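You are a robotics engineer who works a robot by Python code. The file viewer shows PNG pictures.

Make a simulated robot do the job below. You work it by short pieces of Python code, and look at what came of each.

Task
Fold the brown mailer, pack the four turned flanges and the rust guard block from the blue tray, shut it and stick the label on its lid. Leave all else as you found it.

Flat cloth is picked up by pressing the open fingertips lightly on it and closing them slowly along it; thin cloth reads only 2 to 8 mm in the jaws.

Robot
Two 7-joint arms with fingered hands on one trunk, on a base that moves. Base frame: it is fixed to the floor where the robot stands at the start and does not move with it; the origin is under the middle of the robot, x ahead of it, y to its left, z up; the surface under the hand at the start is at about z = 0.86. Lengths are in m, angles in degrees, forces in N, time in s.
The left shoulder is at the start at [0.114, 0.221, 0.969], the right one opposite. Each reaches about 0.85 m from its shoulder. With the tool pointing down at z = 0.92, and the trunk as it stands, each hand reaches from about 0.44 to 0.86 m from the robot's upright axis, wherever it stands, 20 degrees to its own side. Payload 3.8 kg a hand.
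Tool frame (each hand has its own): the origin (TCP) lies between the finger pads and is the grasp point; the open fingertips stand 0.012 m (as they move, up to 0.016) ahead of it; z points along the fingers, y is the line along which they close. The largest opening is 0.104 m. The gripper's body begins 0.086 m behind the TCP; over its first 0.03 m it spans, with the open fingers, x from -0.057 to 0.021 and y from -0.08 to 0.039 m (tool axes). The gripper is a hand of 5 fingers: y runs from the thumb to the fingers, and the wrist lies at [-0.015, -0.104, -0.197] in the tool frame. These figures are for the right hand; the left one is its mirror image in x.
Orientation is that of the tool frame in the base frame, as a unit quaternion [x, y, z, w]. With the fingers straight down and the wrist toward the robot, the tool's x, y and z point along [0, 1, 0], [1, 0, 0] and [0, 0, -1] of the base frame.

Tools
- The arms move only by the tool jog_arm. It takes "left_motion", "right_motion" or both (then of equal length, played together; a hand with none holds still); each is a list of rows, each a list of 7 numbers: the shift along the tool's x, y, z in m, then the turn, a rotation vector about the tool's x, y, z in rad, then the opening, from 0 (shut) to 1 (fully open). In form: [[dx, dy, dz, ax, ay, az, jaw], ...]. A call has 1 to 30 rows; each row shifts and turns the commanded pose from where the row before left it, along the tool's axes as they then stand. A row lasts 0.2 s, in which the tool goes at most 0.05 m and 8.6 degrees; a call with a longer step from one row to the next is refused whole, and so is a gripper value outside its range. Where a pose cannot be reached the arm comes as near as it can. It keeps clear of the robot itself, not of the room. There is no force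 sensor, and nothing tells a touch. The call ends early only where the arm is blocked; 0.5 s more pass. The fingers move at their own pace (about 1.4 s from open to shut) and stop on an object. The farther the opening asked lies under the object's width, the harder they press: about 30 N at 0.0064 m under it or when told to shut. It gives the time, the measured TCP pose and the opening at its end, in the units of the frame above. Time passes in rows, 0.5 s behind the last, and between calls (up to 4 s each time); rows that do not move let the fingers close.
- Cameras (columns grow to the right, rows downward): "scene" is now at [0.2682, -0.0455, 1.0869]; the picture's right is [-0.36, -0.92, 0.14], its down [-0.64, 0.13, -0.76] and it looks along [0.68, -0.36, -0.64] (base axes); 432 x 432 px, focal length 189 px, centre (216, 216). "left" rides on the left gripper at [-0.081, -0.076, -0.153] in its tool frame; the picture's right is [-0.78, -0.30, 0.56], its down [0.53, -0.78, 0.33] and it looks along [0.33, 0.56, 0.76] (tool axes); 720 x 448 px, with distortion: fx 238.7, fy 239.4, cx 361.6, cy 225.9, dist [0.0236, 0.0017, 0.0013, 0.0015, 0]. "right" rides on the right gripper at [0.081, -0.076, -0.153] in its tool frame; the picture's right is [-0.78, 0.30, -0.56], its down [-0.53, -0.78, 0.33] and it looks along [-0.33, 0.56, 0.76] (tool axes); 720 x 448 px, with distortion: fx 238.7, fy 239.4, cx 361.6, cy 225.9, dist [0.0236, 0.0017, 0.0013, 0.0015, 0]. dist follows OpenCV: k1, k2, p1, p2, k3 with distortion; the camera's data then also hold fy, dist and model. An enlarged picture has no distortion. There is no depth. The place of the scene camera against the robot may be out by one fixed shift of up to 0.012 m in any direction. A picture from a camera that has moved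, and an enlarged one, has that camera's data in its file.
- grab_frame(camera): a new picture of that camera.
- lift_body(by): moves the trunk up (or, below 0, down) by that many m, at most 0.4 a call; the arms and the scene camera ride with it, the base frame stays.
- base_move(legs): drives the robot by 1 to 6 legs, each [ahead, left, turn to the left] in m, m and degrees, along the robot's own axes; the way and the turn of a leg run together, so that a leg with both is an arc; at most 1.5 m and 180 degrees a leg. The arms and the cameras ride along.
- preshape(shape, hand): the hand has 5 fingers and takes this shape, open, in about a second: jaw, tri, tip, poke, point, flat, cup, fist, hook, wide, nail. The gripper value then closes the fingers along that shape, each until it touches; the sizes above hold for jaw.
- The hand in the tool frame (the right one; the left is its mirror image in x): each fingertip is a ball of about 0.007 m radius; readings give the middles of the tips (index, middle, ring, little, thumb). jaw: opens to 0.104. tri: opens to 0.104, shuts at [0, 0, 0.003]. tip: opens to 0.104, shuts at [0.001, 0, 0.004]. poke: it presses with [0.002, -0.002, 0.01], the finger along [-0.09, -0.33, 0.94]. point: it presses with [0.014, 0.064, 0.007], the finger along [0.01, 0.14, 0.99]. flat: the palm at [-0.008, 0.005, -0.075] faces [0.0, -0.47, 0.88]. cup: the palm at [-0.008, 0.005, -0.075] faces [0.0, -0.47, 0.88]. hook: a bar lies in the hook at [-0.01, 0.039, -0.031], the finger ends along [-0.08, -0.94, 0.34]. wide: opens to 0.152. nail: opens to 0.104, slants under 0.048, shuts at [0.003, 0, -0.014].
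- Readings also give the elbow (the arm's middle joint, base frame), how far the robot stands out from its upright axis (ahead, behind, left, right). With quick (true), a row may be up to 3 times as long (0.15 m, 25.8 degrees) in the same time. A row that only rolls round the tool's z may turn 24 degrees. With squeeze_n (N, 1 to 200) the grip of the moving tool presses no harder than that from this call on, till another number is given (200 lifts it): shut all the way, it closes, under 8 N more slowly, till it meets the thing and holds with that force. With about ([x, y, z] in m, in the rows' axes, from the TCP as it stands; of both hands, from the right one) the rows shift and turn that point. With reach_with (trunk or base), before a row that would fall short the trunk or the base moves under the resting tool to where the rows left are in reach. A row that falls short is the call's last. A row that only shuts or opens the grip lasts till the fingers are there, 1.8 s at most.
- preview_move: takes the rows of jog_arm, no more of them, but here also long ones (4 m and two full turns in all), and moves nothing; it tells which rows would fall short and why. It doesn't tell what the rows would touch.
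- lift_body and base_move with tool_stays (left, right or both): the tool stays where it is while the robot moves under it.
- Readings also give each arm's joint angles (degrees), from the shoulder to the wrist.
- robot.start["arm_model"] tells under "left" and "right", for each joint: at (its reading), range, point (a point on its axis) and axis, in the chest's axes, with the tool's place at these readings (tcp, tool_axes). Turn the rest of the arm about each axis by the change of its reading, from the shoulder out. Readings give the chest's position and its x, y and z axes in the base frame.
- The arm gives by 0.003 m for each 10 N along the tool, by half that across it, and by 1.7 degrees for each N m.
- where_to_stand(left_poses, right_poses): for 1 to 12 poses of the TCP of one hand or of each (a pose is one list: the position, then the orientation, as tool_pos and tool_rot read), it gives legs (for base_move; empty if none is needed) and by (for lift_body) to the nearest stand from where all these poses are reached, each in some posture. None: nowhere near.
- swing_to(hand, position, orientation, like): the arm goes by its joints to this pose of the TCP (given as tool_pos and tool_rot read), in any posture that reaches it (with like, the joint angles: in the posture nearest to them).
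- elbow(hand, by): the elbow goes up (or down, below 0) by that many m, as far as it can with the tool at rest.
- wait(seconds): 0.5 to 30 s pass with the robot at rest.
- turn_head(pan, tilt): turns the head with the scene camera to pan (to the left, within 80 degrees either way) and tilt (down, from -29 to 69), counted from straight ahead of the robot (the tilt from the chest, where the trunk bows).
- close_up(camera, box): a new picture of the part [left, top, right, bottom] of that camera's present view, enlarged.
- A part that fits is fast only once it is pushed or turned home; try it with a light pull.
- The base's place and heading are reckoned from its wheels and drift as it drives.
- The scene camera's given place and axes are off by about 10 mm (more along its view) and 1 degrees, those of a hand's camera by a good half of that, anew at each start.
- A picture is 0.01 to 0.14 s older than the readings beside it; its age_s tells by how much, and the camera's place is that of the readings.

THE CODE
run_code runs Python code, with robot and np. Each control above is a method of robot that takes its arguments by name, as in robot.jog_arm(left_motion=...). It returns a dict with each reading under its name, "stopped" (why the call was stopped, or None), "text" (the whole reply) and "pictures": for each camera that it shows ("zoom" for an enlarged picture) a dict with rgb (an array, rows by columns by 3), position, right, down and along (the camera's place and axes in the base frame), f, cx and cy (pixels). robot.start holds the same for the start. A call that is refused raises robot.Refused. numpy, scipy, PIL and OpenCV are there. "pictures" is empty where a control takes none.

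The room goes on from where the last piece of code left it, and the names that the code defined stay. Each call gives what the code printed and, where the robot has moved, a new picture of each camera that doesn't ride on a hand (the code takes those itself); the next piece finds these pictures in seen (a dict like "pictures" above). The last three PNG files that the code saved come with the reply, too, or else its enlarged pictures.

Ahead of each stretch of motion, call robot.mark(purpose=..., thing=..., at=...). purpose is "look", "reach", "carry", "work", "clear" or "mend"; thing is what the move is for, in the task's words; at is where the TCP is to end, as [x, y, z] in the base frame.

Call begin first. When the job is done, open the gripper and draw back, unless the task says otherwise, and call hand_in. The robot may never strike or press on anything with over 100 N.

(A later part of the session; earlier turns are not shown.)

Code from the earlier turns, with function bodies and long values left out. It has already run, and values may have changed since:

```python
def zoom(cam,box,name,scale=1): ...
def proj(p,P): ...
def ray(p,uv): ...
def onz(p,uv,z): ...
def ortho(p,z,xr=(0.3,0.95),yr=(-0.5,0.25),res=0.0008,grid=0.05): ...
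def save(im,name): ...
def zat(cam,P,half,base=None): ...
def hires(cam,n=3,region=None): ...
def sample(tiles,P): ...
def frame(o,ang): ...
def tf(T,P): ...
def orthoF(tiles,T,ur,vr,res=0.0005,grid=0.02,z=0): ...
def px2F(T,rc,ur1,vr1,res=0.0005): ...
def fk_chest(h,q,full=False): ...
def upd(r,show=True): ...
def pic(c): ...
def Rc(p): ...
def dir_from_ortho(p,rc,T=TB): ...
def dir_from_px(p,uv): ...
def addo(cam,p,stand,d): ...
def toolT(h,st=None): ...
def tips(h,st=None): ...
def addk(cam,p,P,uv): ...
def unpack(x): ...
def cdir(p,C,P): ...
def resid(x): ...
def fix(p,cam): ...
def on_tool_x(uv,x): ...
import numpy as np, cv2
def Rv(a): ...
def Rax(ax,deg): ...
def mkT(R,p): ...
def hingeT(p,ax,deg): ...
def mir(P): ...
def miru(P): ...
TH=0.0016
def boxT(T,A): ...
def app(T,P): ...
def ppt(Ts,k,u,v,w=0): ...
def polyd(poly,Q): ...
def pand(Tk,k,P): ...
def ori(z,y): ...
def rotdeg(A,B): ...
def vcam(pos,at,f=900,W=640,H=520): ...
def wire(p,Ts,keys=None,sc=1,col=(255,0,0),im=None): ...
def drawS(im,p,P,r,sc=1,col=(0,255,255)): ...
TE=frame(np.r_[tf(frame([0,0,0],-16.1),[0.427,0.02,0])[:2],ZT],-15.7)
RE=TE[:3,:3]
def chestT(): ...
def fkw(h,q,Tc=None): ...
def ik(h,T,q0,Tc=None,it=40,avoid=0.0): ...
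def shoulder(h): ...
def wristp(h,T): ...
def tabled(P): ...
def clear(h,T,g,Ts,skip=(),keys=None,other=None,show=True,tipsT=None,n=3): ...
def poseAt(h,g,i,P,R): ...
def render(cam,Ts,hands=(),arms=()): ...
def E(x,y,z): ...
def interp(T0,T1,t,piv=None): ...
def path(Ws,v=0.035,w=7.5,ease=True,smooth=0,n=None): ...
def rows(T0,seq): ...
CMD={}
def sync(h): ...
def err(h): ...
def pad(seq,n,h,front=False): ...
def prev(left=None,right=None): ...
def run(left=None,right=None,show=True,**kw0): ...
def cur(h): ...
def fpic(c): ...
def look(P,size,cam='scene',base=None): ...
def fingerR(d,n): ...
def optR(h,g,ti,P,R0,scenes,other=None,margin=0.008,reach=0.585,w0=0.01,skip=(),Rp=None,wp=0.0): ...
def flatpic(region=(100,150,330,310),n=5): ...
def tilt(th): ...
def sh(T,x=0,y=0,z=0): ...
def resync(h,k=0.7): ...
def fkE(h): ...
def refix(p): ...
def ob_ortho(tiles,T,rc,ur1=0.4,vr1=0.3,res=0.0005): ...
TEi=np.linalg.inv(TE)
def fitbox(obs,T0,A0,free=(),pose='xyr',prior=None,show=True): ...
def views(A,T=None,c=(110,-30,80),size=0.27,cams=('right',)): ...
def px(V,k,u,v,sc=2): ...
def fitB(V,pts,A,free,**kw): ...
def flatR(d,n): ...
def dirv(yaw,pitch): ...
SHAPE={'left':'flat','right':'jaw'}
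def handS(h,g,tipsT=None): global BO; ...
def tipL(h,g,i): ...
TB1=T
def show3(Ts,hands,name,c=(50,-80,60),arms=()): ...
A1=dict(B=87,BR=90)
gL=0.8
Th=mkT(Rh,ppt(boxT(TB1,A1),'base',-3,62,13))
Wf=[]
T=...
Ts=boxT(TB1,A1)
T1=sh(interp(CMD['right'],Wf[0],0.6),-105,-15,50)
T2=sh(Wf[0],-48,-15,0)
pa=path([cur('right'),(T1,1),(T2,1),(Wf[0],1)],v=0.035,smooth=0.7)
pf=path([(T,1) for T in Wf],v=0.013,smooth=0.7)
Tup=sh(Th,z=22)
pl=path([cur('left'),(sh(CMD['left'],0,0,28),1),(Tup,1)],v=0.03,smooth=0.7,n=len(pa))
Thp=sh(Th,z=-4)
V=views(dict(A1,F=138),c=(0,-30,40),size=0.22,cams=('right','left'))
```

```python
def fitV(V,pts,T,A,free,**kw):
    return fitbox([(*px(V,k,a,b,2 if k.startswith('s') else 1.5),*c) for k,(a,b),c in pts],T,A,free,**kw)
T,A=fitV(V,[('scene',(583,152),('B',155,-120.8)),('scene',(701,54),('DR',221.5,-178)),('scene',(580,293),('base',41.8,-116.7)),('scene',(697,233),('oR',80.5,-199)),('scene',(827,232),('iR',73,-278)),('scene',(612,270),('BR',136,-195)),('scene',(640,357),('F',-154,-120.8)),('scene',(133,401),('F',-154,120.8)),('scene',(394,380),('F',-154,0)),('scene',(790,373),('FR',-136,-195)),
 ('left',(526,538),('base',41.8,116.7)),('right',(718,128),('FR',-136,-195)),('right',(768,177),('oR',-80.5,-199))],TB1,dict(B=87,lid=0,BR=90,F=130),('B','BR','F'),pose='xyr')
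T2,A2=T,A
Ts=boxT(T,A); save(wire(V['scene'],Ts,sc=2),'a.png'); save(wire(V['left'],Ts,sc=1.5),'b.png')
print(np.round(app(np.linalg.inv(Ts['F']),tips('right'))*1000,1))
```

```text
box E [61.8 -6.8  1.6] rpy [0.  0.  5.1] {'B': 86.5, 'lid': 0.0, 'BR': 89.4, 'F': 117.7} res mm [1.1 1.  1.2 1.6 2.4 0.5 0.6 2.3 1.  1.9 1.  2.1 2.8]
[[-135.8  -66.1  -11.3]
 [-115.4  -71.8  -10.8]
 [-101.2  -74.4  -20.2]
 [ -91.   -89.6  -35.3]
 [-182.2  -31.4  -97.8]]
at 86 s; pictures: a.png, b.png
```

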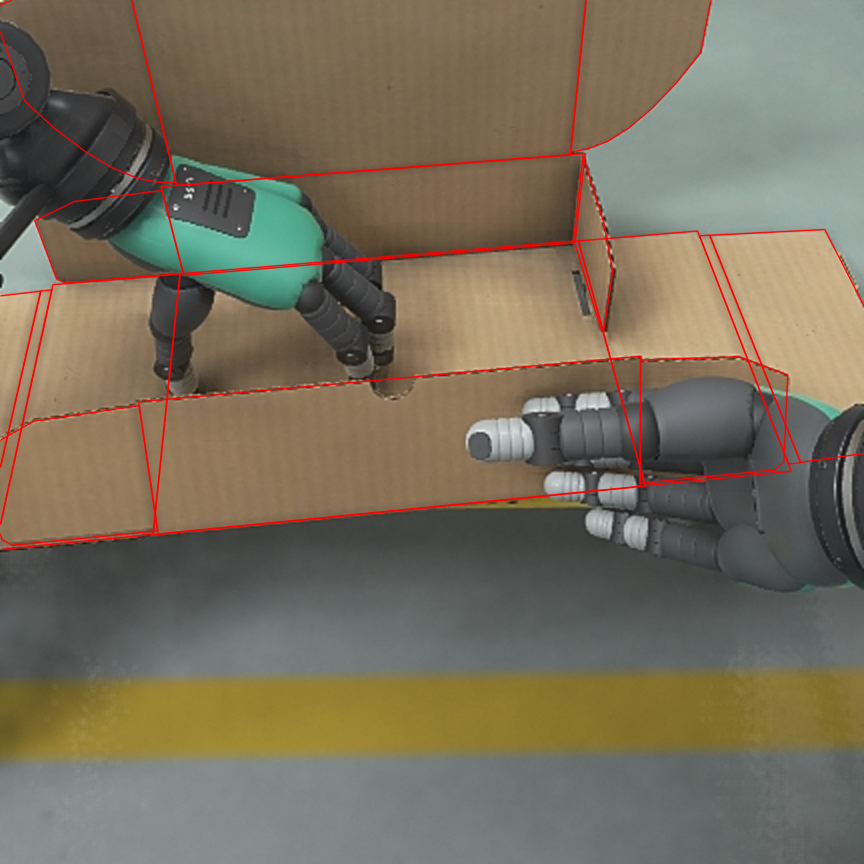

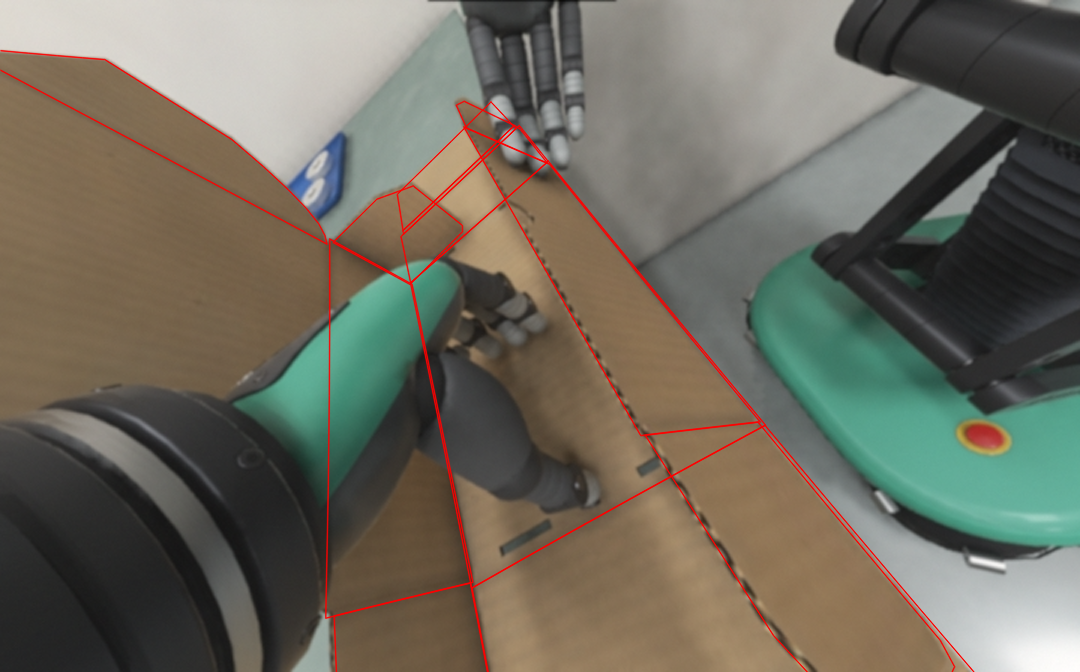

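```python
TB1=T2; A1=dict(B=86.5,BR=89.5)
Pm=tips('left')[1]; Tl2=mkT(np.eye(3),Pm)@mkT(Rax(RE[:,1],4),[0,0,0])@mkT(np.eye(3),-Pm)@sh(CMD['left'],z=-0.5)
Wf2=[]
for phi,d,v,yaw,pit,roll in ((118,60,-64,62,-38,72),(128,61,-62,60,-44,78),(139.5,61,-60,60,-50,80)):
    Ts=boxT(TB1,dict(A1,F=phi)); P=ppt(Ts,'F',-80.7-d,v,-10.5)
    R0=fingerR(dirv(yaw,pit),Rax(dirv(yaw,pit),-roll)@dirv(yaw+90,0) if (Rax(dirv(yaw,pit),-roll)@dirv(yaw+90,0))[2]>0 else Rax(dirv(yaw,pit),roll)@dirv(yaw+90,0))
    T=poseAt('right',1,0,P,R0); Wf2.append(T)
    print(phi,clear('right',T,1,Ts,skip=('idxT',),other=(Tl2,gL),n=4),np.round(app(np.linalg.inv(Ts['F'])@T,[tipL('right',1,i) for i in range(4)])*1000).tolist(),round(rotdeg(T[:3,:3],CMD['right'][:3,:3])),'|',clear('left',sh(Tl2,3,-3,5),gL,Ts,keys=['B','lid','DL','BL','F','FL'],skip=('idxT','thT','midT','ringT','mid2','ring2','idx2','th2')))
r=prev(right=[(T,1) for T in Wf2])
```

```text
118 F/idx2 7; FR/idx1 37; base/ringT 43; table/midT 47; [[-141.0, -64.0, -10.0], [-129.0, -57.0, -21.0], [-118.0, -55.0, -35.0], [-112.0, -64.0, -56.0]] 25 | DL/wrist 2; table/litT 19; lid/palm 20;
128 F/idx2 8; base/ringT 41; FR/idx1 42; table/ringT 44; [[-142.0, -62.0, -11.0], [-130.0, -54.0, -20.0], [-119.0, -50.0, -32.0], [-111.0, -57.0, -54.0]] 34 | DL/wrist 2; F/idx1 16; table/litT 19;
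139.5 F/idx2 8; base/ringT 36; table/ringT 38; FR/idx1 47; [[-142.0, -60.0, -10.0], [-129.0, -52.0, -18.0], [-116.0, -47.0, -29.0], [-106.0, -53.0, -50.0]] 38 | DL/wrist 2; F/idx1 4; FL/th1 16;
every row is in reach
right fingertips at the last pose, as now bent (base frame): [[0.427, -0.166, 0.918], [0.41, -0.163, 0.906], [0.394, -0.156, 0.905], [0.372, -0.158, 0.914], [0.445, -0.118, 1.009]]
at 86 s; pictures: scene
```

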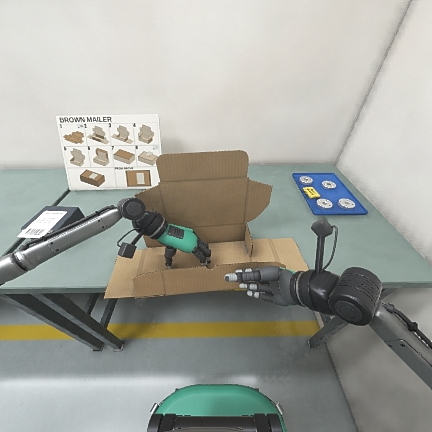

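```python
Tl2=mkT(np.eye(3),Pm)@mkT(Rax(RE[:,1],2.5),[0,0,0])@mkT(np.eye(3),-Pm)@sh(CMD['left'],z=-0.7)
robot.mark(purpose='work',thing='front wall of the mailer',at=list(Wf2[-1][:3,3]))
piv=tipL('right',1,0)
Ws=[cur('right')]+[(interp(CMD['right'],Wf2[0],t,piv),1) for t in(0.5,1)]+[(T,1) for T in Wf2[1:]]
run(path([cur('left'),(Tl2,gL)],n=3),path(Ws,v=0.010,w=6,smooth=0.5)); print(np.round(app(TEi,tips('left'))*1000,1))
V=views(dict(A1,F=138),c=(0,-30,40),size=0.22,cams=('right','left'))
```

```text
left off(E mm) [ 1.9 -2.1  6. ] rot(E deg) [-1.4 -0.6  0.5] grip 0.0833 [53.2, 43.5, -62.2, 96.2, 93.6, -67.3, -48.4]
right off(E mm) [-0.1 -2.5  2.3] rot(E deg) [-0.2  0.1 -0.3] grip 0.101 [20.0, 19.8, -29.2, 129.4, 34.9, -106.0, 159.8]
[[ 43.6   9.6  12.6]
 [ 60.5  10.   11.1]
 [ 77.5  10.   13.2]
 [ 94.3   9.6  26.2]
 [ 48.9 107.8  10.6]]
at 89 s; pictures: scene, a.png, b.png, c.png
```

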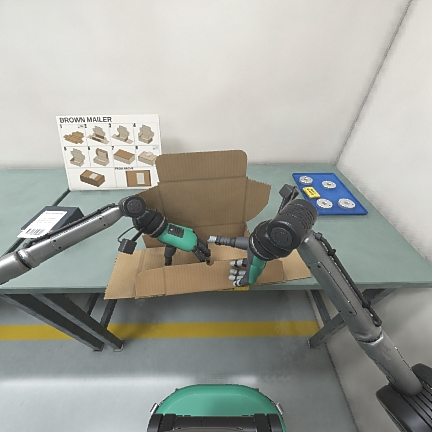

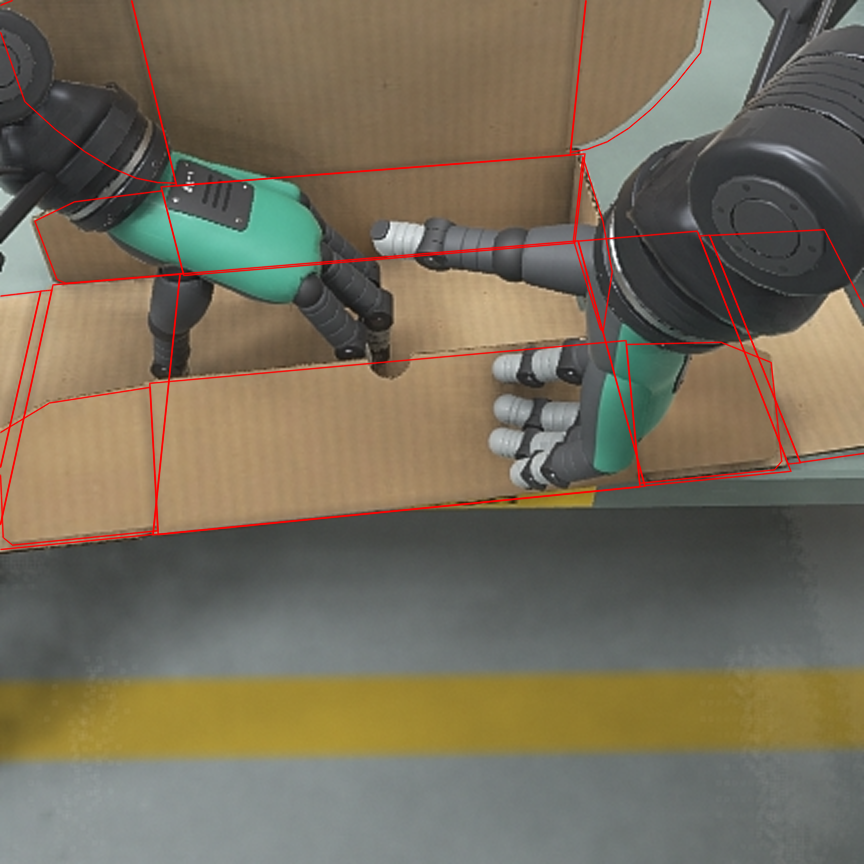

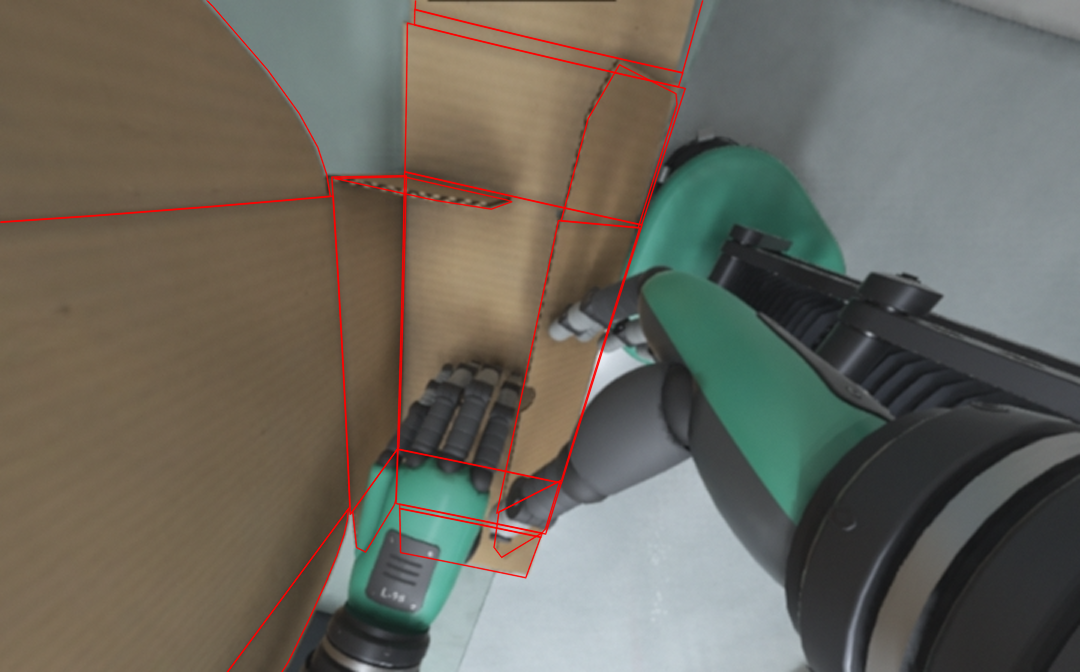

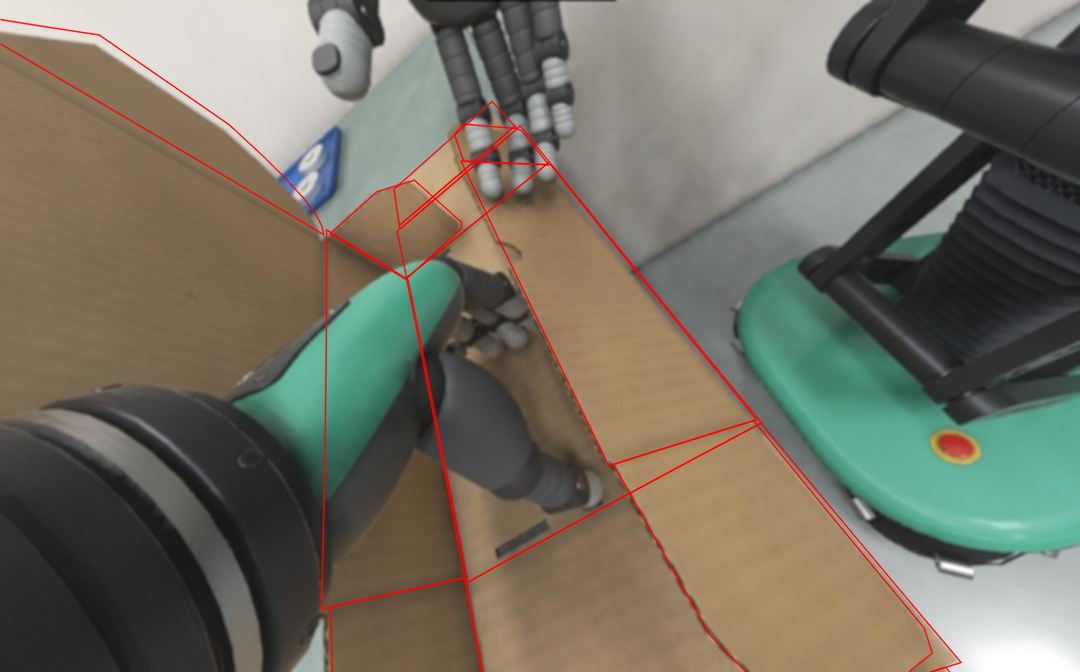

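```python
def earposes(h,k,TB,A,spec,other,hh=50,pit=-24,roll=8):
    out=[]; sg=-1 if h=='right' else 1; su=1 if k[0]=='B' else -1
    for be,d,yaw in spec:
        Ts=boxT(TB,dict(A,**{k:be})); P=ppt(Ts,k,su*(80.7+hh),sg*(120.8+d),-9.5)
        yb=np.degrees(np.arctan2((RE.T@TB[:3,0])[1],(RE.T@TB[:3,0])[0]))
        R0=fingerR(dirv(-sg*yaw+yb,pit),dirv(-sg*(yaw+90)+yb,roll))
        T=optR(h,1,0,P,R0,[Ts],other=other,w0=0.03,reach=0.59); out.append(T)
        print(be,clear(h,T,1,Ts,skip=('idxT',),other=other,n=4),round(rotdeg(R0,T[:3,:3])),np.round(app(TEi,wristp(h,T))*1000))
    return out
A1=dict(B=86,BR=89.5,F=89)
We=earposes('right','FR',TB1,A1,((-14,57,60),(10,57,62),(35,56,68),(60,55,78),(85,54,88),(110,54,98),(128,54,106)),cur('left'))
Ts=boxT(TB1,dict(A1,F=112)); Ta=poseAt('right',1,0,ppt(Ts,'F',-140,-66,-12),interp(Wf2[-1],We[0],0.25)[:3,:3])
Ts=boxT(TB1,dict(A1,F=80)); Tb=poseAt('right',1,0,ppt(Ts,'F',-138,-85,-20),interp(Wf2[-1],We[0],0.6)[:3,:3])
pa=path([cur('right'),(Ta,1),(Tb,1),(sh(We[0],-6,0,0),1)],v=0.025,smooth=0.7)
Ts=boxT(TB1,dict(A1,F=88))
print([clear('right',T,g,Ts,n=1) for T,g in pa])
r=prev(right=pa+[(T,1) for T in We])
robot.mark(purpose='reach',thing='front right ear of the mailer',at=list(We[0][:3,3]))
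run(right=pa)
V=views(A1,c=(0,-30,40),size=0.22,cams=('right','left'))
```

```text
-14 FR/mid2 1; table/ringT 30; oR/ringT 31; sR/ringT 36; 0 [-198. -360.  140.]
10 FR/idx2 5; table/litT 13; oR/ringT 14; sR/ringT 17; 0 [-168. -368.  141.]
35 iR/litT 6; sR/litT 7; FR/idx2 7; table/litT 8; 0 [-126. -375.  142.]
60 oR/litT 6; sR/litT 7; FR/midT 7; table/litT 8; 0 [ -73. -381.  141.]
85 oR/litT 7; FR/midT 7; table/litT 8; sR/lit1 14; 0 [ -27. -374.  142.]
110 FR/midT 6; oR/litT 7; table/litT 8; base/ringT 13; 0 [  13. -360.  142.]
128 FR/midT 5; oR/litT 6; table/litT 8; base/litT 9; 0 [  40. -346.  141.]
['F/mid1 -8;', 'F/mid1 -9;', 'F/midT -6;', 'F/idx2 -8;', 'F/idxT -4;', 'F/idxT 7;', 'F/idxT 16;', 'F/idxT 18;', 'FR/idxT 17;', 'FR/idxT 18;', 'FR/idxT 19;', 'FR/idxT 20;']
right hand would fall short: row 4, 5, 6, 7, 8, 9, 10, 11, 12, 13, 14, 15 (row 4: joint 4 at its end (1 is at the shoulder); short by 0.013 m and 5.0 degrees; another posture of the arm reaches the last pose; with reach_with the robot looks for a place from which the rows are in reach)
right fingertips at the last pose, as now bent (base frame): [[0.414, -0.211, 0.913], [0.421, -0.215, 0.896], [0.422, -0.226, 0.882], [0.427, -0.249, 0.875], [0.316, -0.255, 0.936]]
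left off(E mm) [ 2.5 -1.4  5.8] rot(E deg) [-1.5 -0.7  0.4] grip 0.0848 [53.1, 43.6, -62.1, 96.4, 93.7, -67.3, -48.5]
right off(E mm) [ 68.1 132.8  43.2] rot(E deg) [  5.4  46.6 -36.4] grip 0.101 [7.5, 33.4, -29.5, 143.7, 29.9, -89.8, 147.9]
at 91 s; pictures: scene, a.png, b.png, c.png
```

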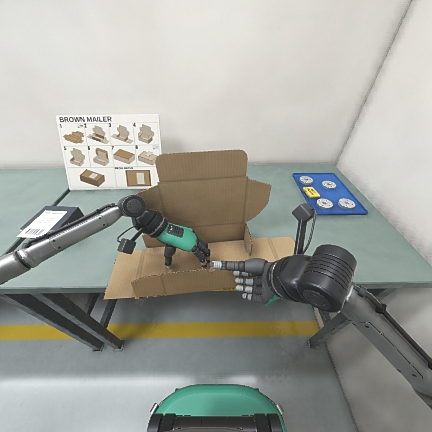

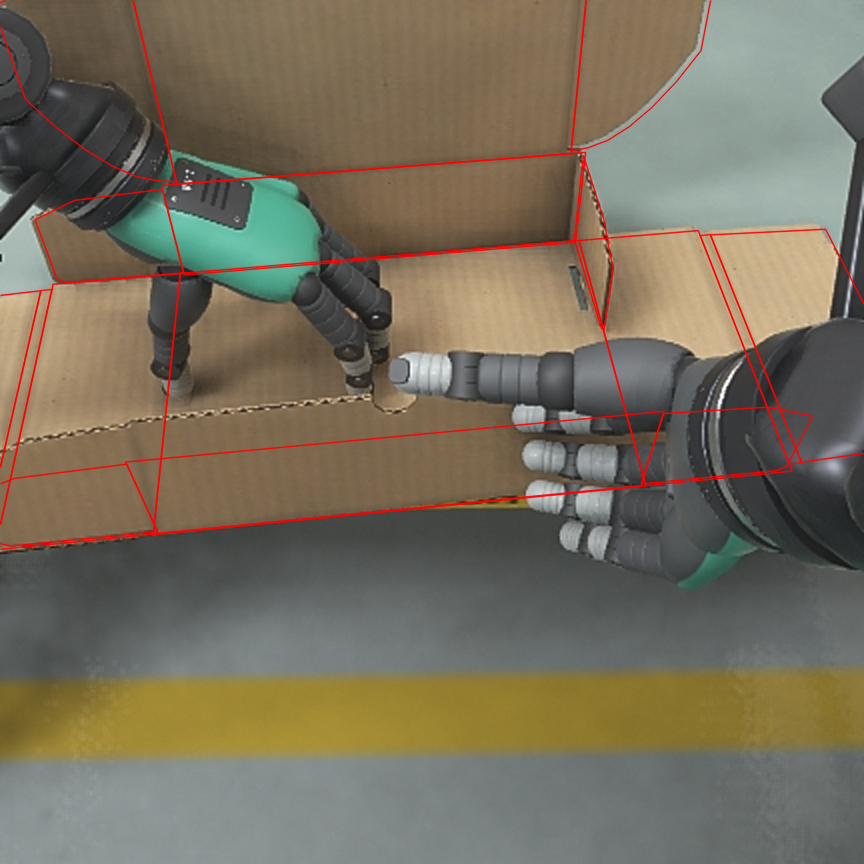

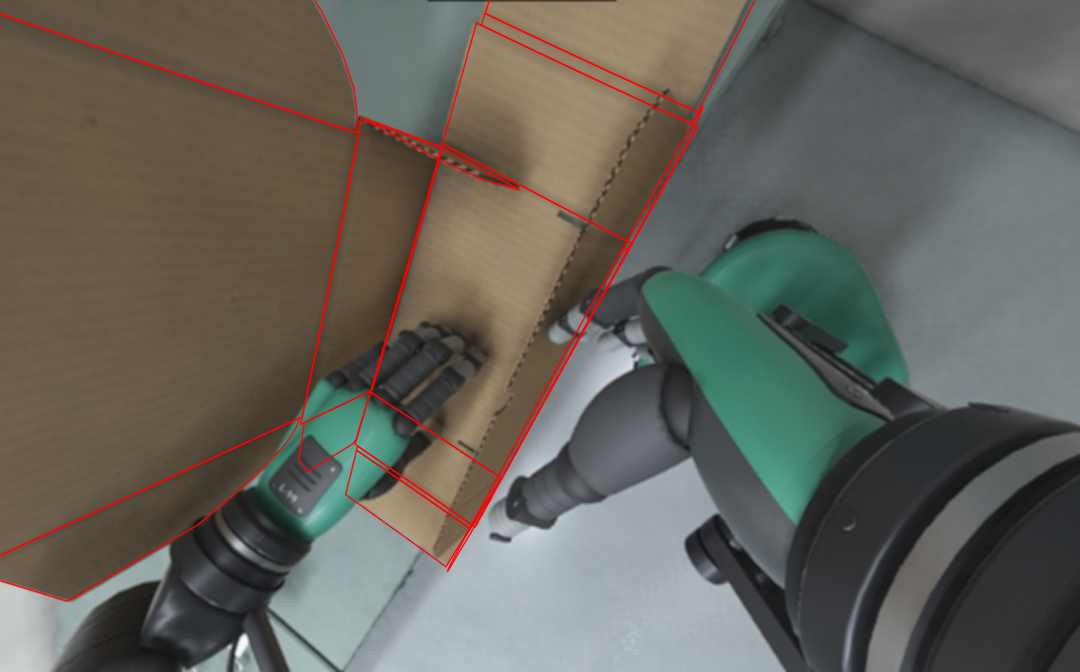

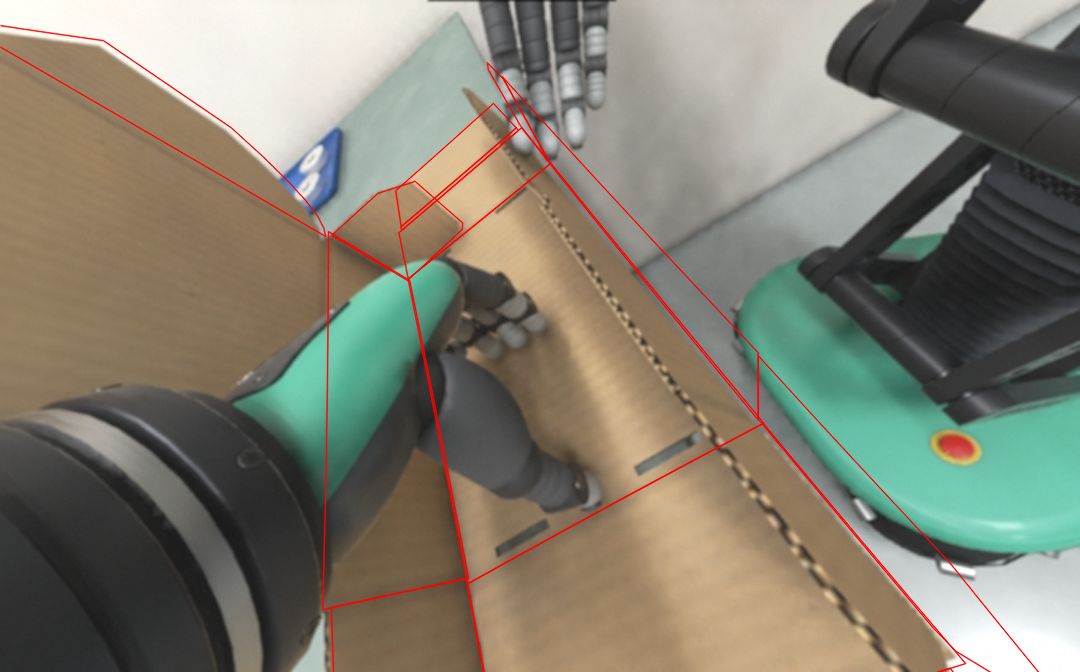

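```python
def prev(left=None,right=None,quiet=True):
    kw={}; n=max(len(left or []),len(right or [])); k=int(np.ceil(n/30))
    for h,s in (('left',left),('right',right)):
        if s:
            s=pad(s,n,h); s=s[::-1][::k][::-1]; kw[h+'_motion']=rows(CMD[h],s)
    r=robot.preview_move(**kw); ok='every row is in reach' in r['text']
    print(r['text'].split('\n')[0] if ok else r['text'][:700]); return ok
_run0=run
def run(left=None,right=None,show=True,check=True,**kw):
    if check and not prev(left,right): raise RuntimeError('not in reach; nothing moved')
    r=_run0(left,right,show,**kw)
    if 'short' in r['text']: print(r['text'][:500]); raise RuntimeError('fell short')
    return r
def wd(h,T): return np.linalg.norm(wristp(h,T)-shoulder(h))
sync('right'); print(wd('right',CMD['right']),np.round(app(TEi,wristp('right',CMD['right']))*1000))
Ts=boxT(TB1,dict(A1,F=95)); Ta=poseAt('right',1,0,ppt(Ts,'F',-139,-76,-12),fingerR(dirv(66,-20),dirv(156,55)))
Ts=boxT(TB1,dict(A1,F=80)); Tb=poseAt('right',1,0,ppt(Ts,'F',-136,-105,-20),fingerR(dirv(66,-18),dirv(156,32)))
pa=path([cur('right'),(Ta,1),(Tb,1),(sh(We[0],-6,0,0),1)],v=0.025,smooth=0.7)
Ts=boxT(TB1,dict(A1,F=88))
print([(clear('right',T,g,Ts,n=1),round(wd('right',T),3)) for T,g in pa])
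if prev(right=pa+[(T,1) for T in We]):
    robot.mark(purpose='reach',thing='front right ear of the mailer',at=list(We[0][:3,3]))
    run(right=pa,check=False)
    V=views(A1,c=(0,-30,40),size=0.22,cams=('right','left'))
```

```text
0.25250135686009034 [-127. -163.  267.]
[('F/idx1 -8;', np.float64(0.246)), ('F/idx2 -8;', np.float64(0.238)), ('F/idx2 -6;', np.float64(0.239)), ('F/idxT -4;', np.float64(0.246)), ('F/idxT 2;', np.float64(0.249)), ('F/idxT 9;', np.float64(0.253)), ('F/idxT 16;', np.float64(0.258)), ('FR/idxT 19;', np.float64(0.266)), ('FR/idxT 19;', np.float64(0.274)), ('FR/idxT 19;', np.float64(0.284)), ('FR/idxT 20;', np.float64(0.289))]
right hand would fall short: row 1, 2, 3, 4, 5, 6, 7, 8, 9, 10, 11, 12, 13 (row 1: joint 4 at its end (1 is at the shoulder); short by 0.005 m and 3.0 degrees; another posture of the arm reaches the last pose; with reach_with the robot looks for a place from which the rows are in reach)
right fingertips at the last pose, as now bent (base frame): [[0.412, -0.212, 0.914], [0.422, -0.215, 0.896], [0.422, -0.225, 0.882], [0.427, -0.248, 0.876], [0.317, -0.255, 0.937]]
at 91 s; pictures: scene
```

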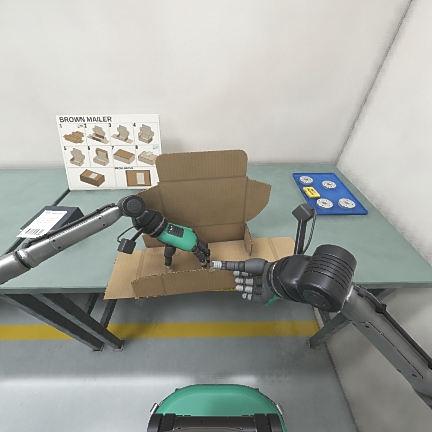

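```python
Ts=boxT(TB1,dict(A1,F=102)); Ta0=poseAt('right',1,0,ppt(Ts,'F',-139,-72,-12),fingerR(dirv(70,-28),dirv(160,60)))
Ts=boxT(TB1,dict(A1,F=92)); Ta=poseAt('right',1,0,ppt(Ts,'F',-139,-80,-13),fingerR(dirv(74,-14),dirv(164,48)))
Ts=boxT(TB1,dict(A1,F=80)); Tb=poseAt('right',1,0,ppt(Ts,'F',-136,-110,-18),fingerR(dirv(70,-14),dirv(160,28)))
pa=path([cur('right'),(Ta0,1),(Ta,1),(Tb,1),(sh(We[0],-4,0,0),1)],v=0.025,smooth=0.5)
Ts=boxT(TB1,dict(A1,F=88))
print([(clear('right',T,g,Ts,n=1),round(float(wd('right',T)),3)) for T,g in pa])
if prev(right=pa+[(T,1) for T in We]):
    robot.mark(purpose='reach',thing='front right ear of the mailer',at=list(We[0][:3,3]))
    run(right=pa,check=False)
    V=views(A1,c=(0,-30,40),size=0.22,cams=('right','left'))
```

```text
[('F/idx1 -7;', 0.249), ('F/idx1 -8;', 0.246), ('F/idx2 -8;', 0.25), ('F/idxT -7;', 0.257), ('F/idxT -4;', 0.268), ('F/idxT 1;', 0.28), ('F/idxT 7;', 0.283), ('F/idxT 13;', 0.285), ('F/idxT 17;', 0.288), ('FR/idxT 17;', 0.288), ('FR/idxT 17;', 0.289), ('FR/idxT 18;', 0.29)]
right hand would fall short: row 1, 2, 3, 4 (row 1: joint 4 at its end (1 is at the shoulder); short by 0.004 m and 2.0 degrees; another posture of the arm reaches the last pose; with reach_with the robot looks for a place from which the rows are in reach)
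right fingertips at the last pose, as now bent (base frame): [[0.412, -0.211, 0.914], [0.422, -0.215, 0.896], [0.422, -0.225, 0.882], [0.427, -0.248, 0.876], [0.317, -0.255, 0.937]]
at 91 s; pictures: scene
```

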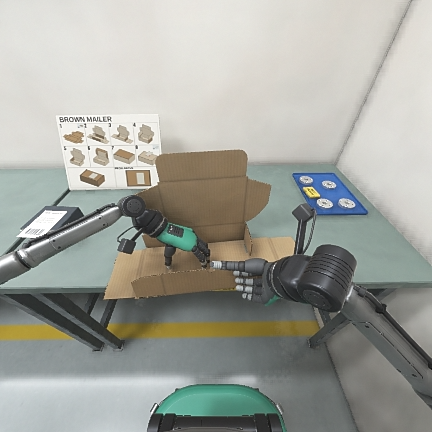

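```python
def keepaway(h,seq,piv,dmin=0.262,d0=None):
    out=[]; s0=shoulder(h)
    for i,(T,g) in enumerate(seq):
        dm=dmin if d0 is None else min(dmin,d0+0.003*(i+1))
        P=app(T,piv)
        for _ in range(60):
            W=wristp(h,T); d=np.linalg.norm(W-s0)
            if d>=dm: break
            ax=np.cross(W-P,W-s0); R=Rax(ax,0.3)@T[:3,:3]; T=mkT(R,P-R@piv)
        out.append((T,g))
    return out
pa2=keepaway('right',pa,tipL('right',1,0),d0=0.2525)
print([(clear('right',T,g,Ts,n=1),round(float(wd('right',T)),3)) for T,g in pa2]); print(np.degrees(np.linalg.norm(np.array(rows(CMD['right'],pa2))[:,3:6],axis=1)))
if prev(right=pa2+[(T,1) for T in We]):
    robot.mark(purpose='reach',thing='front right ear of the mailer',at=list(We[0][:3,3]))
    run(right=pa2,check=False)
    V=views(A1,c=(0,-30,40),size=0.22,cams=('right','left'))
```

```text
[('F/idx1 -6;', 0.256), ('F/idx1 -8;', 0.259), ('F/idx2 -9;', 0.262), ('F/idxT -7;', 0.263), ('F/idxT -4;', 0.268), ('F/idxT 1;', 0.28), ('F/idxT 7;', 0.283), ('F/idxT 13;', 0.285), ('F/idxT 17;', 0.288), ('FR/idxT 17;', 0.288), ('FR/idxT 17;', 0.289), ('FR/idxT 18;', 0.29)]
[4.1634 9.1405 8.3485 7.1503 6.6274 6.6272 6.9187 7.2463 6.9654 7.2288 7.2463 3.6232]
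every row is in reach
Traceback (most recent call last):
  File "code53", line 17, in <module>
    run(right=pa2,check=False)
    ~~~^^^^^^^^^^^^^^^^^^^^^^^
  File "code51", line 12, in run
    r=_run0(left,right,show,**kw)
Refused: row 2 steps farther than a row can; nothing moved
at 91 s; pictures: scene
```

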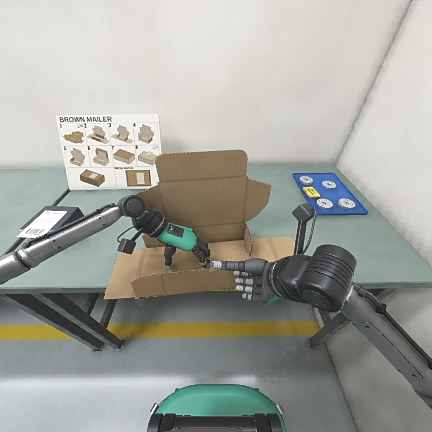

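```python
pa3=path([cur('right')]+pa2,v=0.025,w=7.3)
robot.mark(purpose='reach',thing='front right ear of the mailer',at=list(We[0][:3,3]))
run(right=pa3)
V=views(A1,c=(0,-30,40),size=0.22,cams=('right','left'))
```

```text
every row is in reach
left off(E mm) [ 2.  -1.2  5.3] rot(E deg) [-1.2 -0.4  0.3] grip 0.0834 [53.3, 43.6, -62.3, 96.4, 93.5, -67.6, -48.2]
right off(E mm) [ 0.8 -0.8  2.6] rot(E deg) [ 0.1 -0.  -0. ] grip 0.1026 [-50.4, 36.9, 19.8, 135.7, 94.1, -36.7, 23.7]
at 94 s; pictures: scene, a.png, b.png, c.png
```

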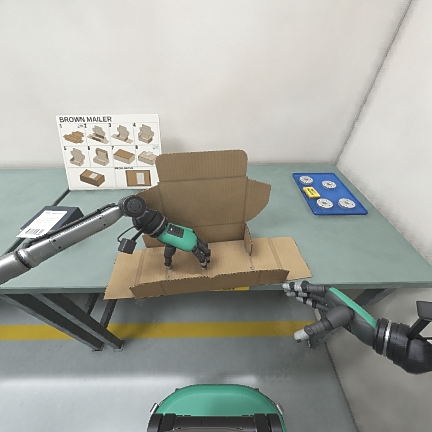

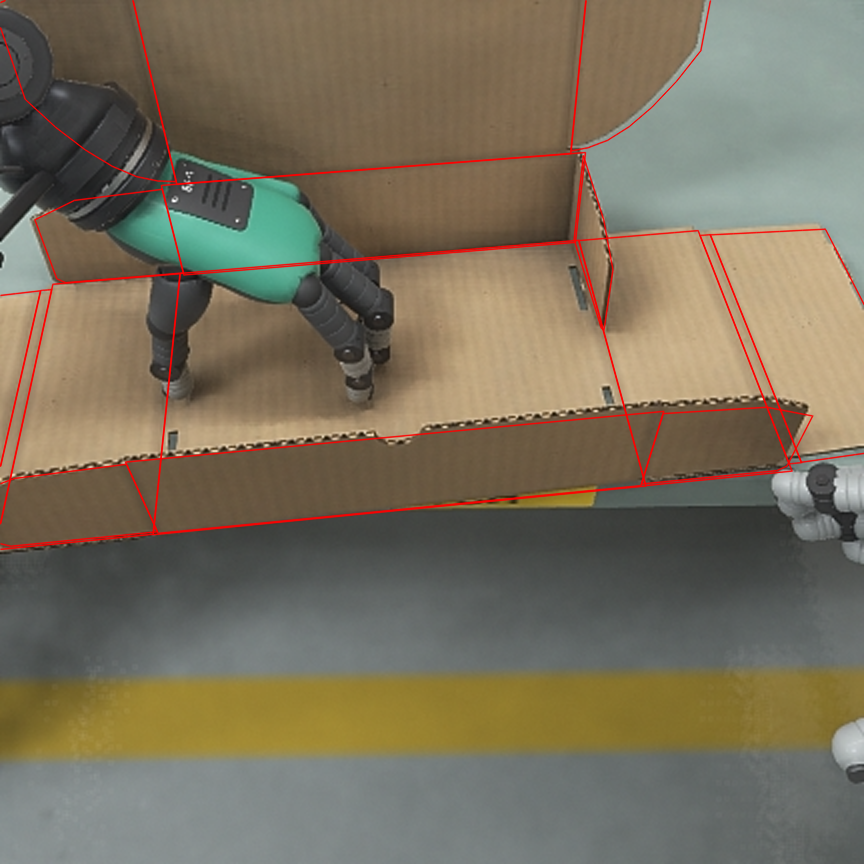

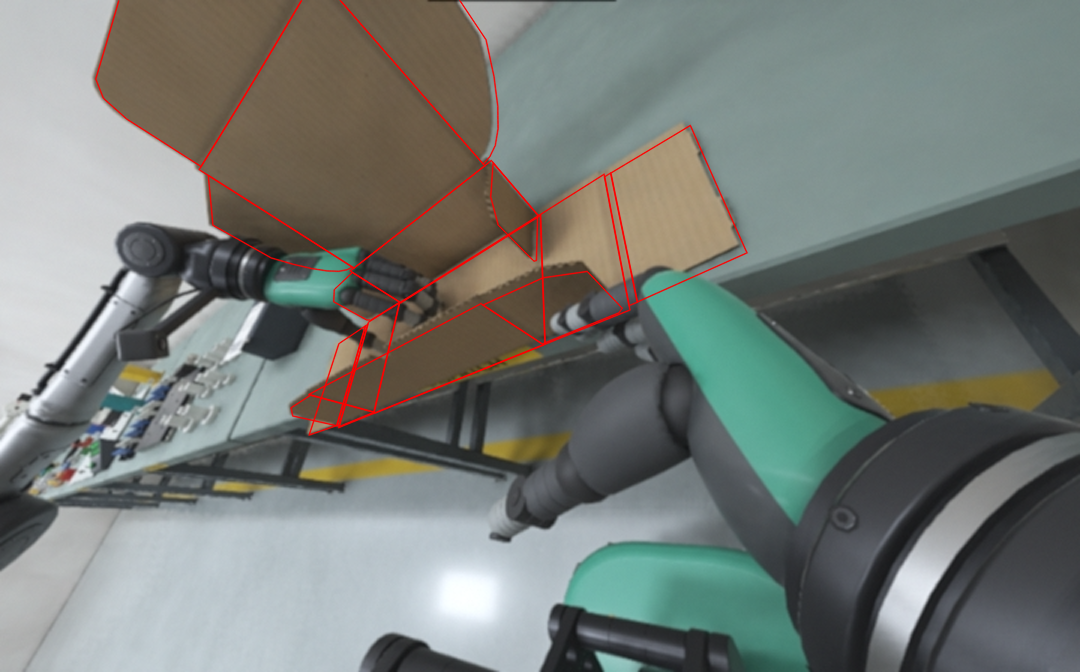

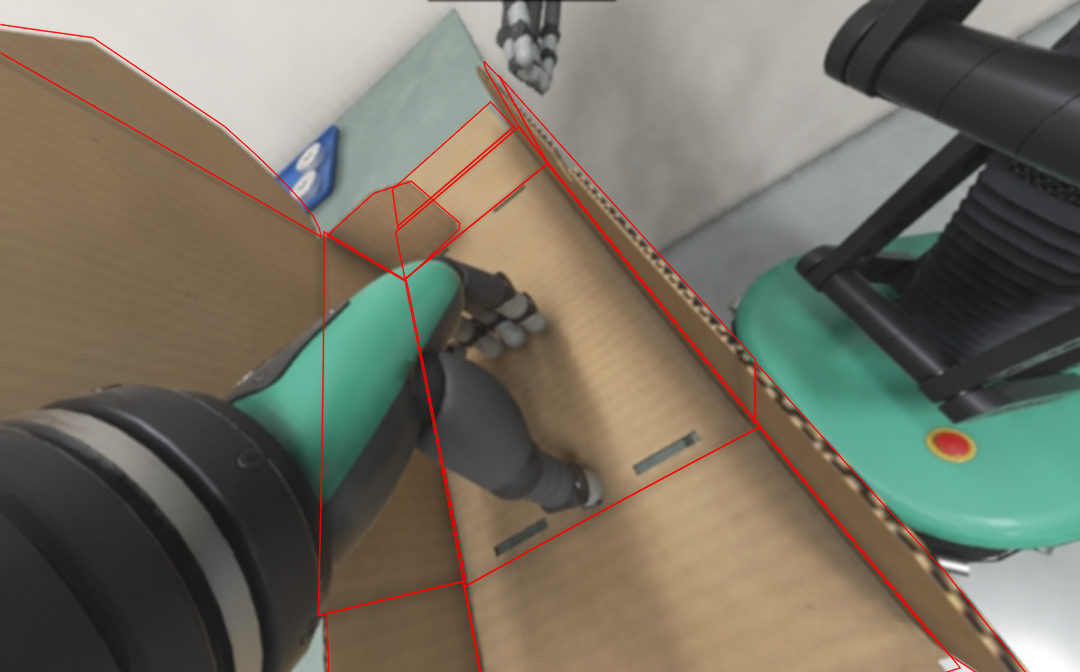

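```python
resync('right',0.6)
T,A=fitV(V,[('scene',(581,150),('B',155,-120.8)),('scene',(577,288),('base',41.8,-116.7)),('scene',(695,230),('oR',80.5,-199)),('scene',(825,228),('iR',73,-278)),('scene',(660,402),('F',-154,-120.8)),('scene',(127,460),('F',-154,120.8)),('scene',(807,406),('FR',-136,-195)),('scene',(52,285),('oL',80.5,199)),
 ('left',(521,538),('base',41.8,116.7)),('left',(666,453),('base',-41.8,116.7))],TB1,dict(B=86,BR=89.5,F=91),('B','F'))
TB1=T; A1=dict(B=86,BR=89.5,F=91)
We=earposes('right','FR',TB1,A1,((10,57,63),(35,56,68),(60,55,78),(85,54,88),(110,54,98),(134,54,106)),cur('left'))
robot.mark(purpose='work',thing='front right ear of the mailer',at=list(We[-1][:3,3]))
run(right=path([cur('right')]+[(T,1) for T in We],v=0.013,smooth=0.7))
V=views(dict(A1,FR=130),c=(30,-70,40),size=0.17,cams=('left',))
```

```text
box E [62.2 -6.5  1.6] rpy [0.  0.  5.5] {'B': 85.1, 'BR': 89.5, 'F': 91.3} res mm [1.1 2.2 1.2 2.  0.7 1.6 1.4 0.6 0.7 1.8]
10 FR/idx2 5; table/litT 10; oR/ringT 13; sR/ringT 16; 0 [-161. -372.  141.]
35 iR/litT 6; sR/litT 6; FR/idx2 7; table/litT 8; 1 [-121. -375.  144.]
60 oR/litT 6; sR/litT 6; FR/midT 7; table/litT 7; 1 [ -69. -379.  145.]
85 oR/litT 6; FR/midT 7; table/litT 7; sR/lit2 14; 2 [ -22. -372.  146.]
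110 oR/litT 6; FR/midT 7; table/litT 7; base/ringT 12; 2 [  17. -357.  146.]
134 FR/midT 6; oR/litT 6; base/litT 7; table/litT 7; 1 [  40. -339.  145.]
every row is in reach
left off(E mm) [ 2.7 -1.5  5.8] rot(E deg) [-1.5 -0.6  0.5] grip 0.0847 [53.1, 43.6, -62.2, 96.2, 93.7, -67.2, -48.6]
right off(E mm) [-0.1  0.4 -1.8] rot(E deg) [0.  0.1 0.3] grip 0.1034 [16.3, 42.5, -20.6, 96.6, 106.1, -77.0, 9.1]
at 97 s; pictures: scene, a.png, b.png
```

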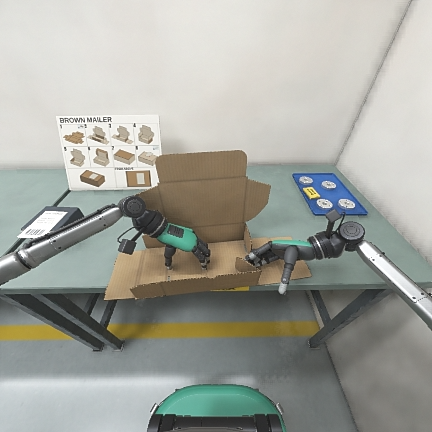

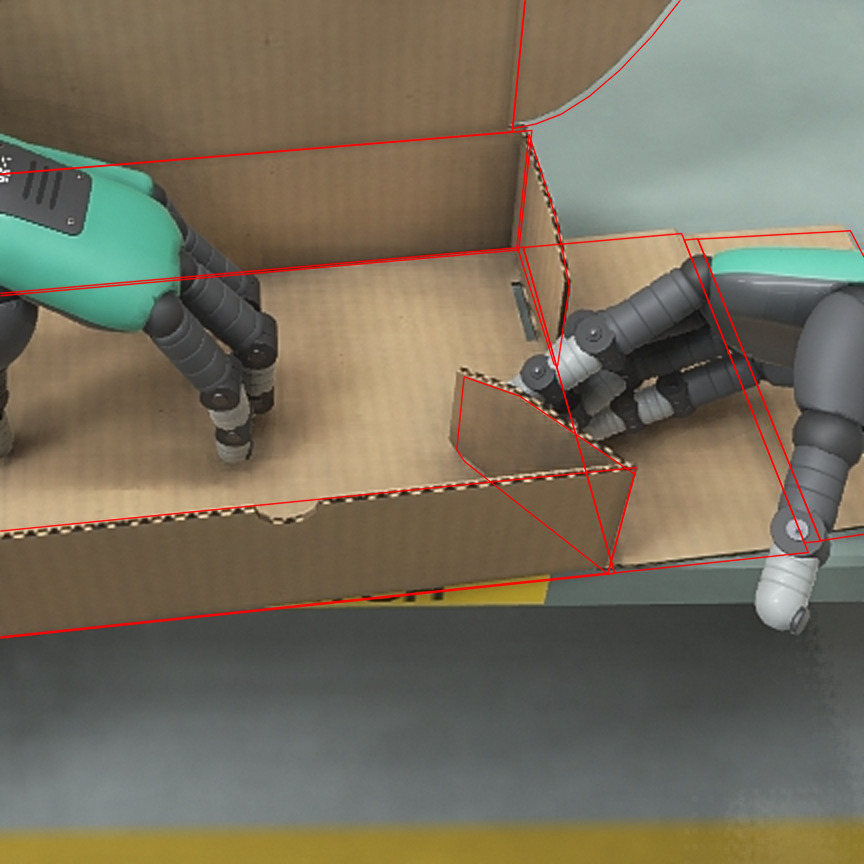

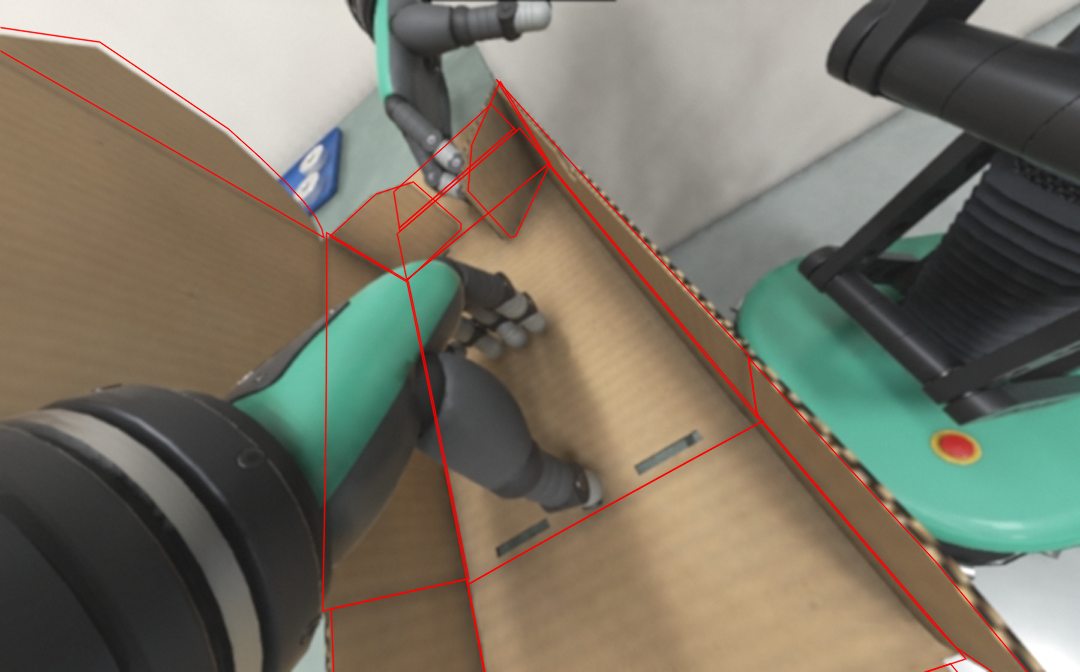

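```python
def padR(h,g,yaw,roll):
    """upright open jaw, fingers toward yaw, rolled to the index side, index and thumb tips level"""
    R=ori([0,0,-1],dirv(yaw,0))@Rax([0,1,0],roll if h=='left' else -roll)
    d=R@(tipL(h,g,0)-tipL(h,g,4)); ax=np.cross(d,[0,0,1])
    return Rax(ax,-np.degrees(np.arcsin(d[2]/np.linalg.norm(d))))@R
tl=app(TEi,tips('left'))*1000; print(tl)
Rp=padR('left',gL,-90,15)
Tl3=poseAt('left',gL,4,E(tl[4,0]-1,tl[4,1]+1,6.2),Rp); print(np.round(app(TEi@Tl3,[tipL('left',gL,i) for i in range(5)])*1000,1))
TB2=TE@frame([0.046,-0.003,TH],0)
Tl4=sh(TB2@np.linalg.inv(TB1)@Tl3,x=-4)
Ts=boxT(TB1,dict(A1,FR=88)); print(clear('left',Tl3,gL,Ts,keys=['F','FL','B','BL','DL','lid'],skip=('idxT','thT','midT','ringT','mid2','ring2','idx2','th2')),wd('left',Tl4))
Tout=sh(We[3],-35,-55,12)
robot.mark(purpose='clear',thing='front right ear of the mailer',at=list(Tout[:3,3]))
pr=path([cur('right'),(sh(We[4],2,-3,2),1),(sh(We[3],0,-8,4),1),(Tout,1)],v=0.022,smooth=0.7)
piv=tipL('left',gL,0)
pl=path([cur('left')]+[(sh(interp(CMD['left'],Tl3,t,piv),z=dz),gL) for t,dz in((0.3,2.5),(0.7,2),(1,0))],n=len(pr))
run(pl,pr); print(np.round(app(TEi,tips('left'))*1000,1))
robot.mark(purpose='work',thing='brown mailer',at=list(Tl4[:3,3]))
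run(path([cur('left'),(Tl4,gL)],v=0.006,w=2)); print(np.round(app(TEi,tips('left'))*1000,1))
A1['FR']=88
V=views(A1,T=TB2,c=(30,-30,40),size=0.24,cams=('right','left'))
```

```text
[[ 44.3842  10.1827  12.5001]
 [ 60.3128   9.7743  10.9601]
 [ 78.2259  10.5784  13.1041]
 [ 95.0654  10.2563  26.1508]
 [ 49.3106 109.2224  11.0419]]
[[ 42.8  13.2   6.2]
 [ 59.4  12.9   9.8]
 [ 74.6  12.5  18. ]
 [ 84.6  14.6  38.8]
 [ 48.3 110.2   6.2]]
table/idx1 21; F/th0 29; FL/th0 34; 0.3911494825556296
every row is in reach
left off(E mm) [-1.1 -2.5  4.5] rot(E deg) [0.6 0.3 0.2] grip 0.0854 [47.3, 52.8, -62.6, 113.7, 75.0, -51.3, -45.1]
right off(E mm) [ 0.4  1.1 -2.2] rot(E deg) [ 0.2 -0.2  0.3] grip 0.1024 [-15.5, 54.3, 5.6, 110.4, 114.7, -63.8, 9.2]
[[ 42.2  10.1   9.3]
 [ 57.6   9.7  13.5]
 [ 73.6  10.5  21.8]
 [ 84.8  10.   39.9]
 [ 46.9 109.2  10.8]]
every row is in reach
left off(E mm) [ 1.6 -2.5  4.9] rot(E deg) [ 0.2 -0.4  0.1] grip 0.0855 [46.6, 54.4, -62.3, 114.1, 80.3, -51.7, -53.5]
right off(E mm) [ 1.6  0.7 -2.5] rot(E deg) [ 0.2 -0.2  0.4] grip 0.1024 [-15.4, 54.3, 5.5, 110.3, 114.7, -64.0, 9.1]
[[ 26.4  14.2  10.1]
 [ 41.9  13.5  14.3]
 [ 57.8  12.8  22.8]
 [ 68.7  11.4  41. ]
 [ 44.2 109.5  11.9]]
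at 100 s; pictures: scene, a.png, b.png, c.png
```

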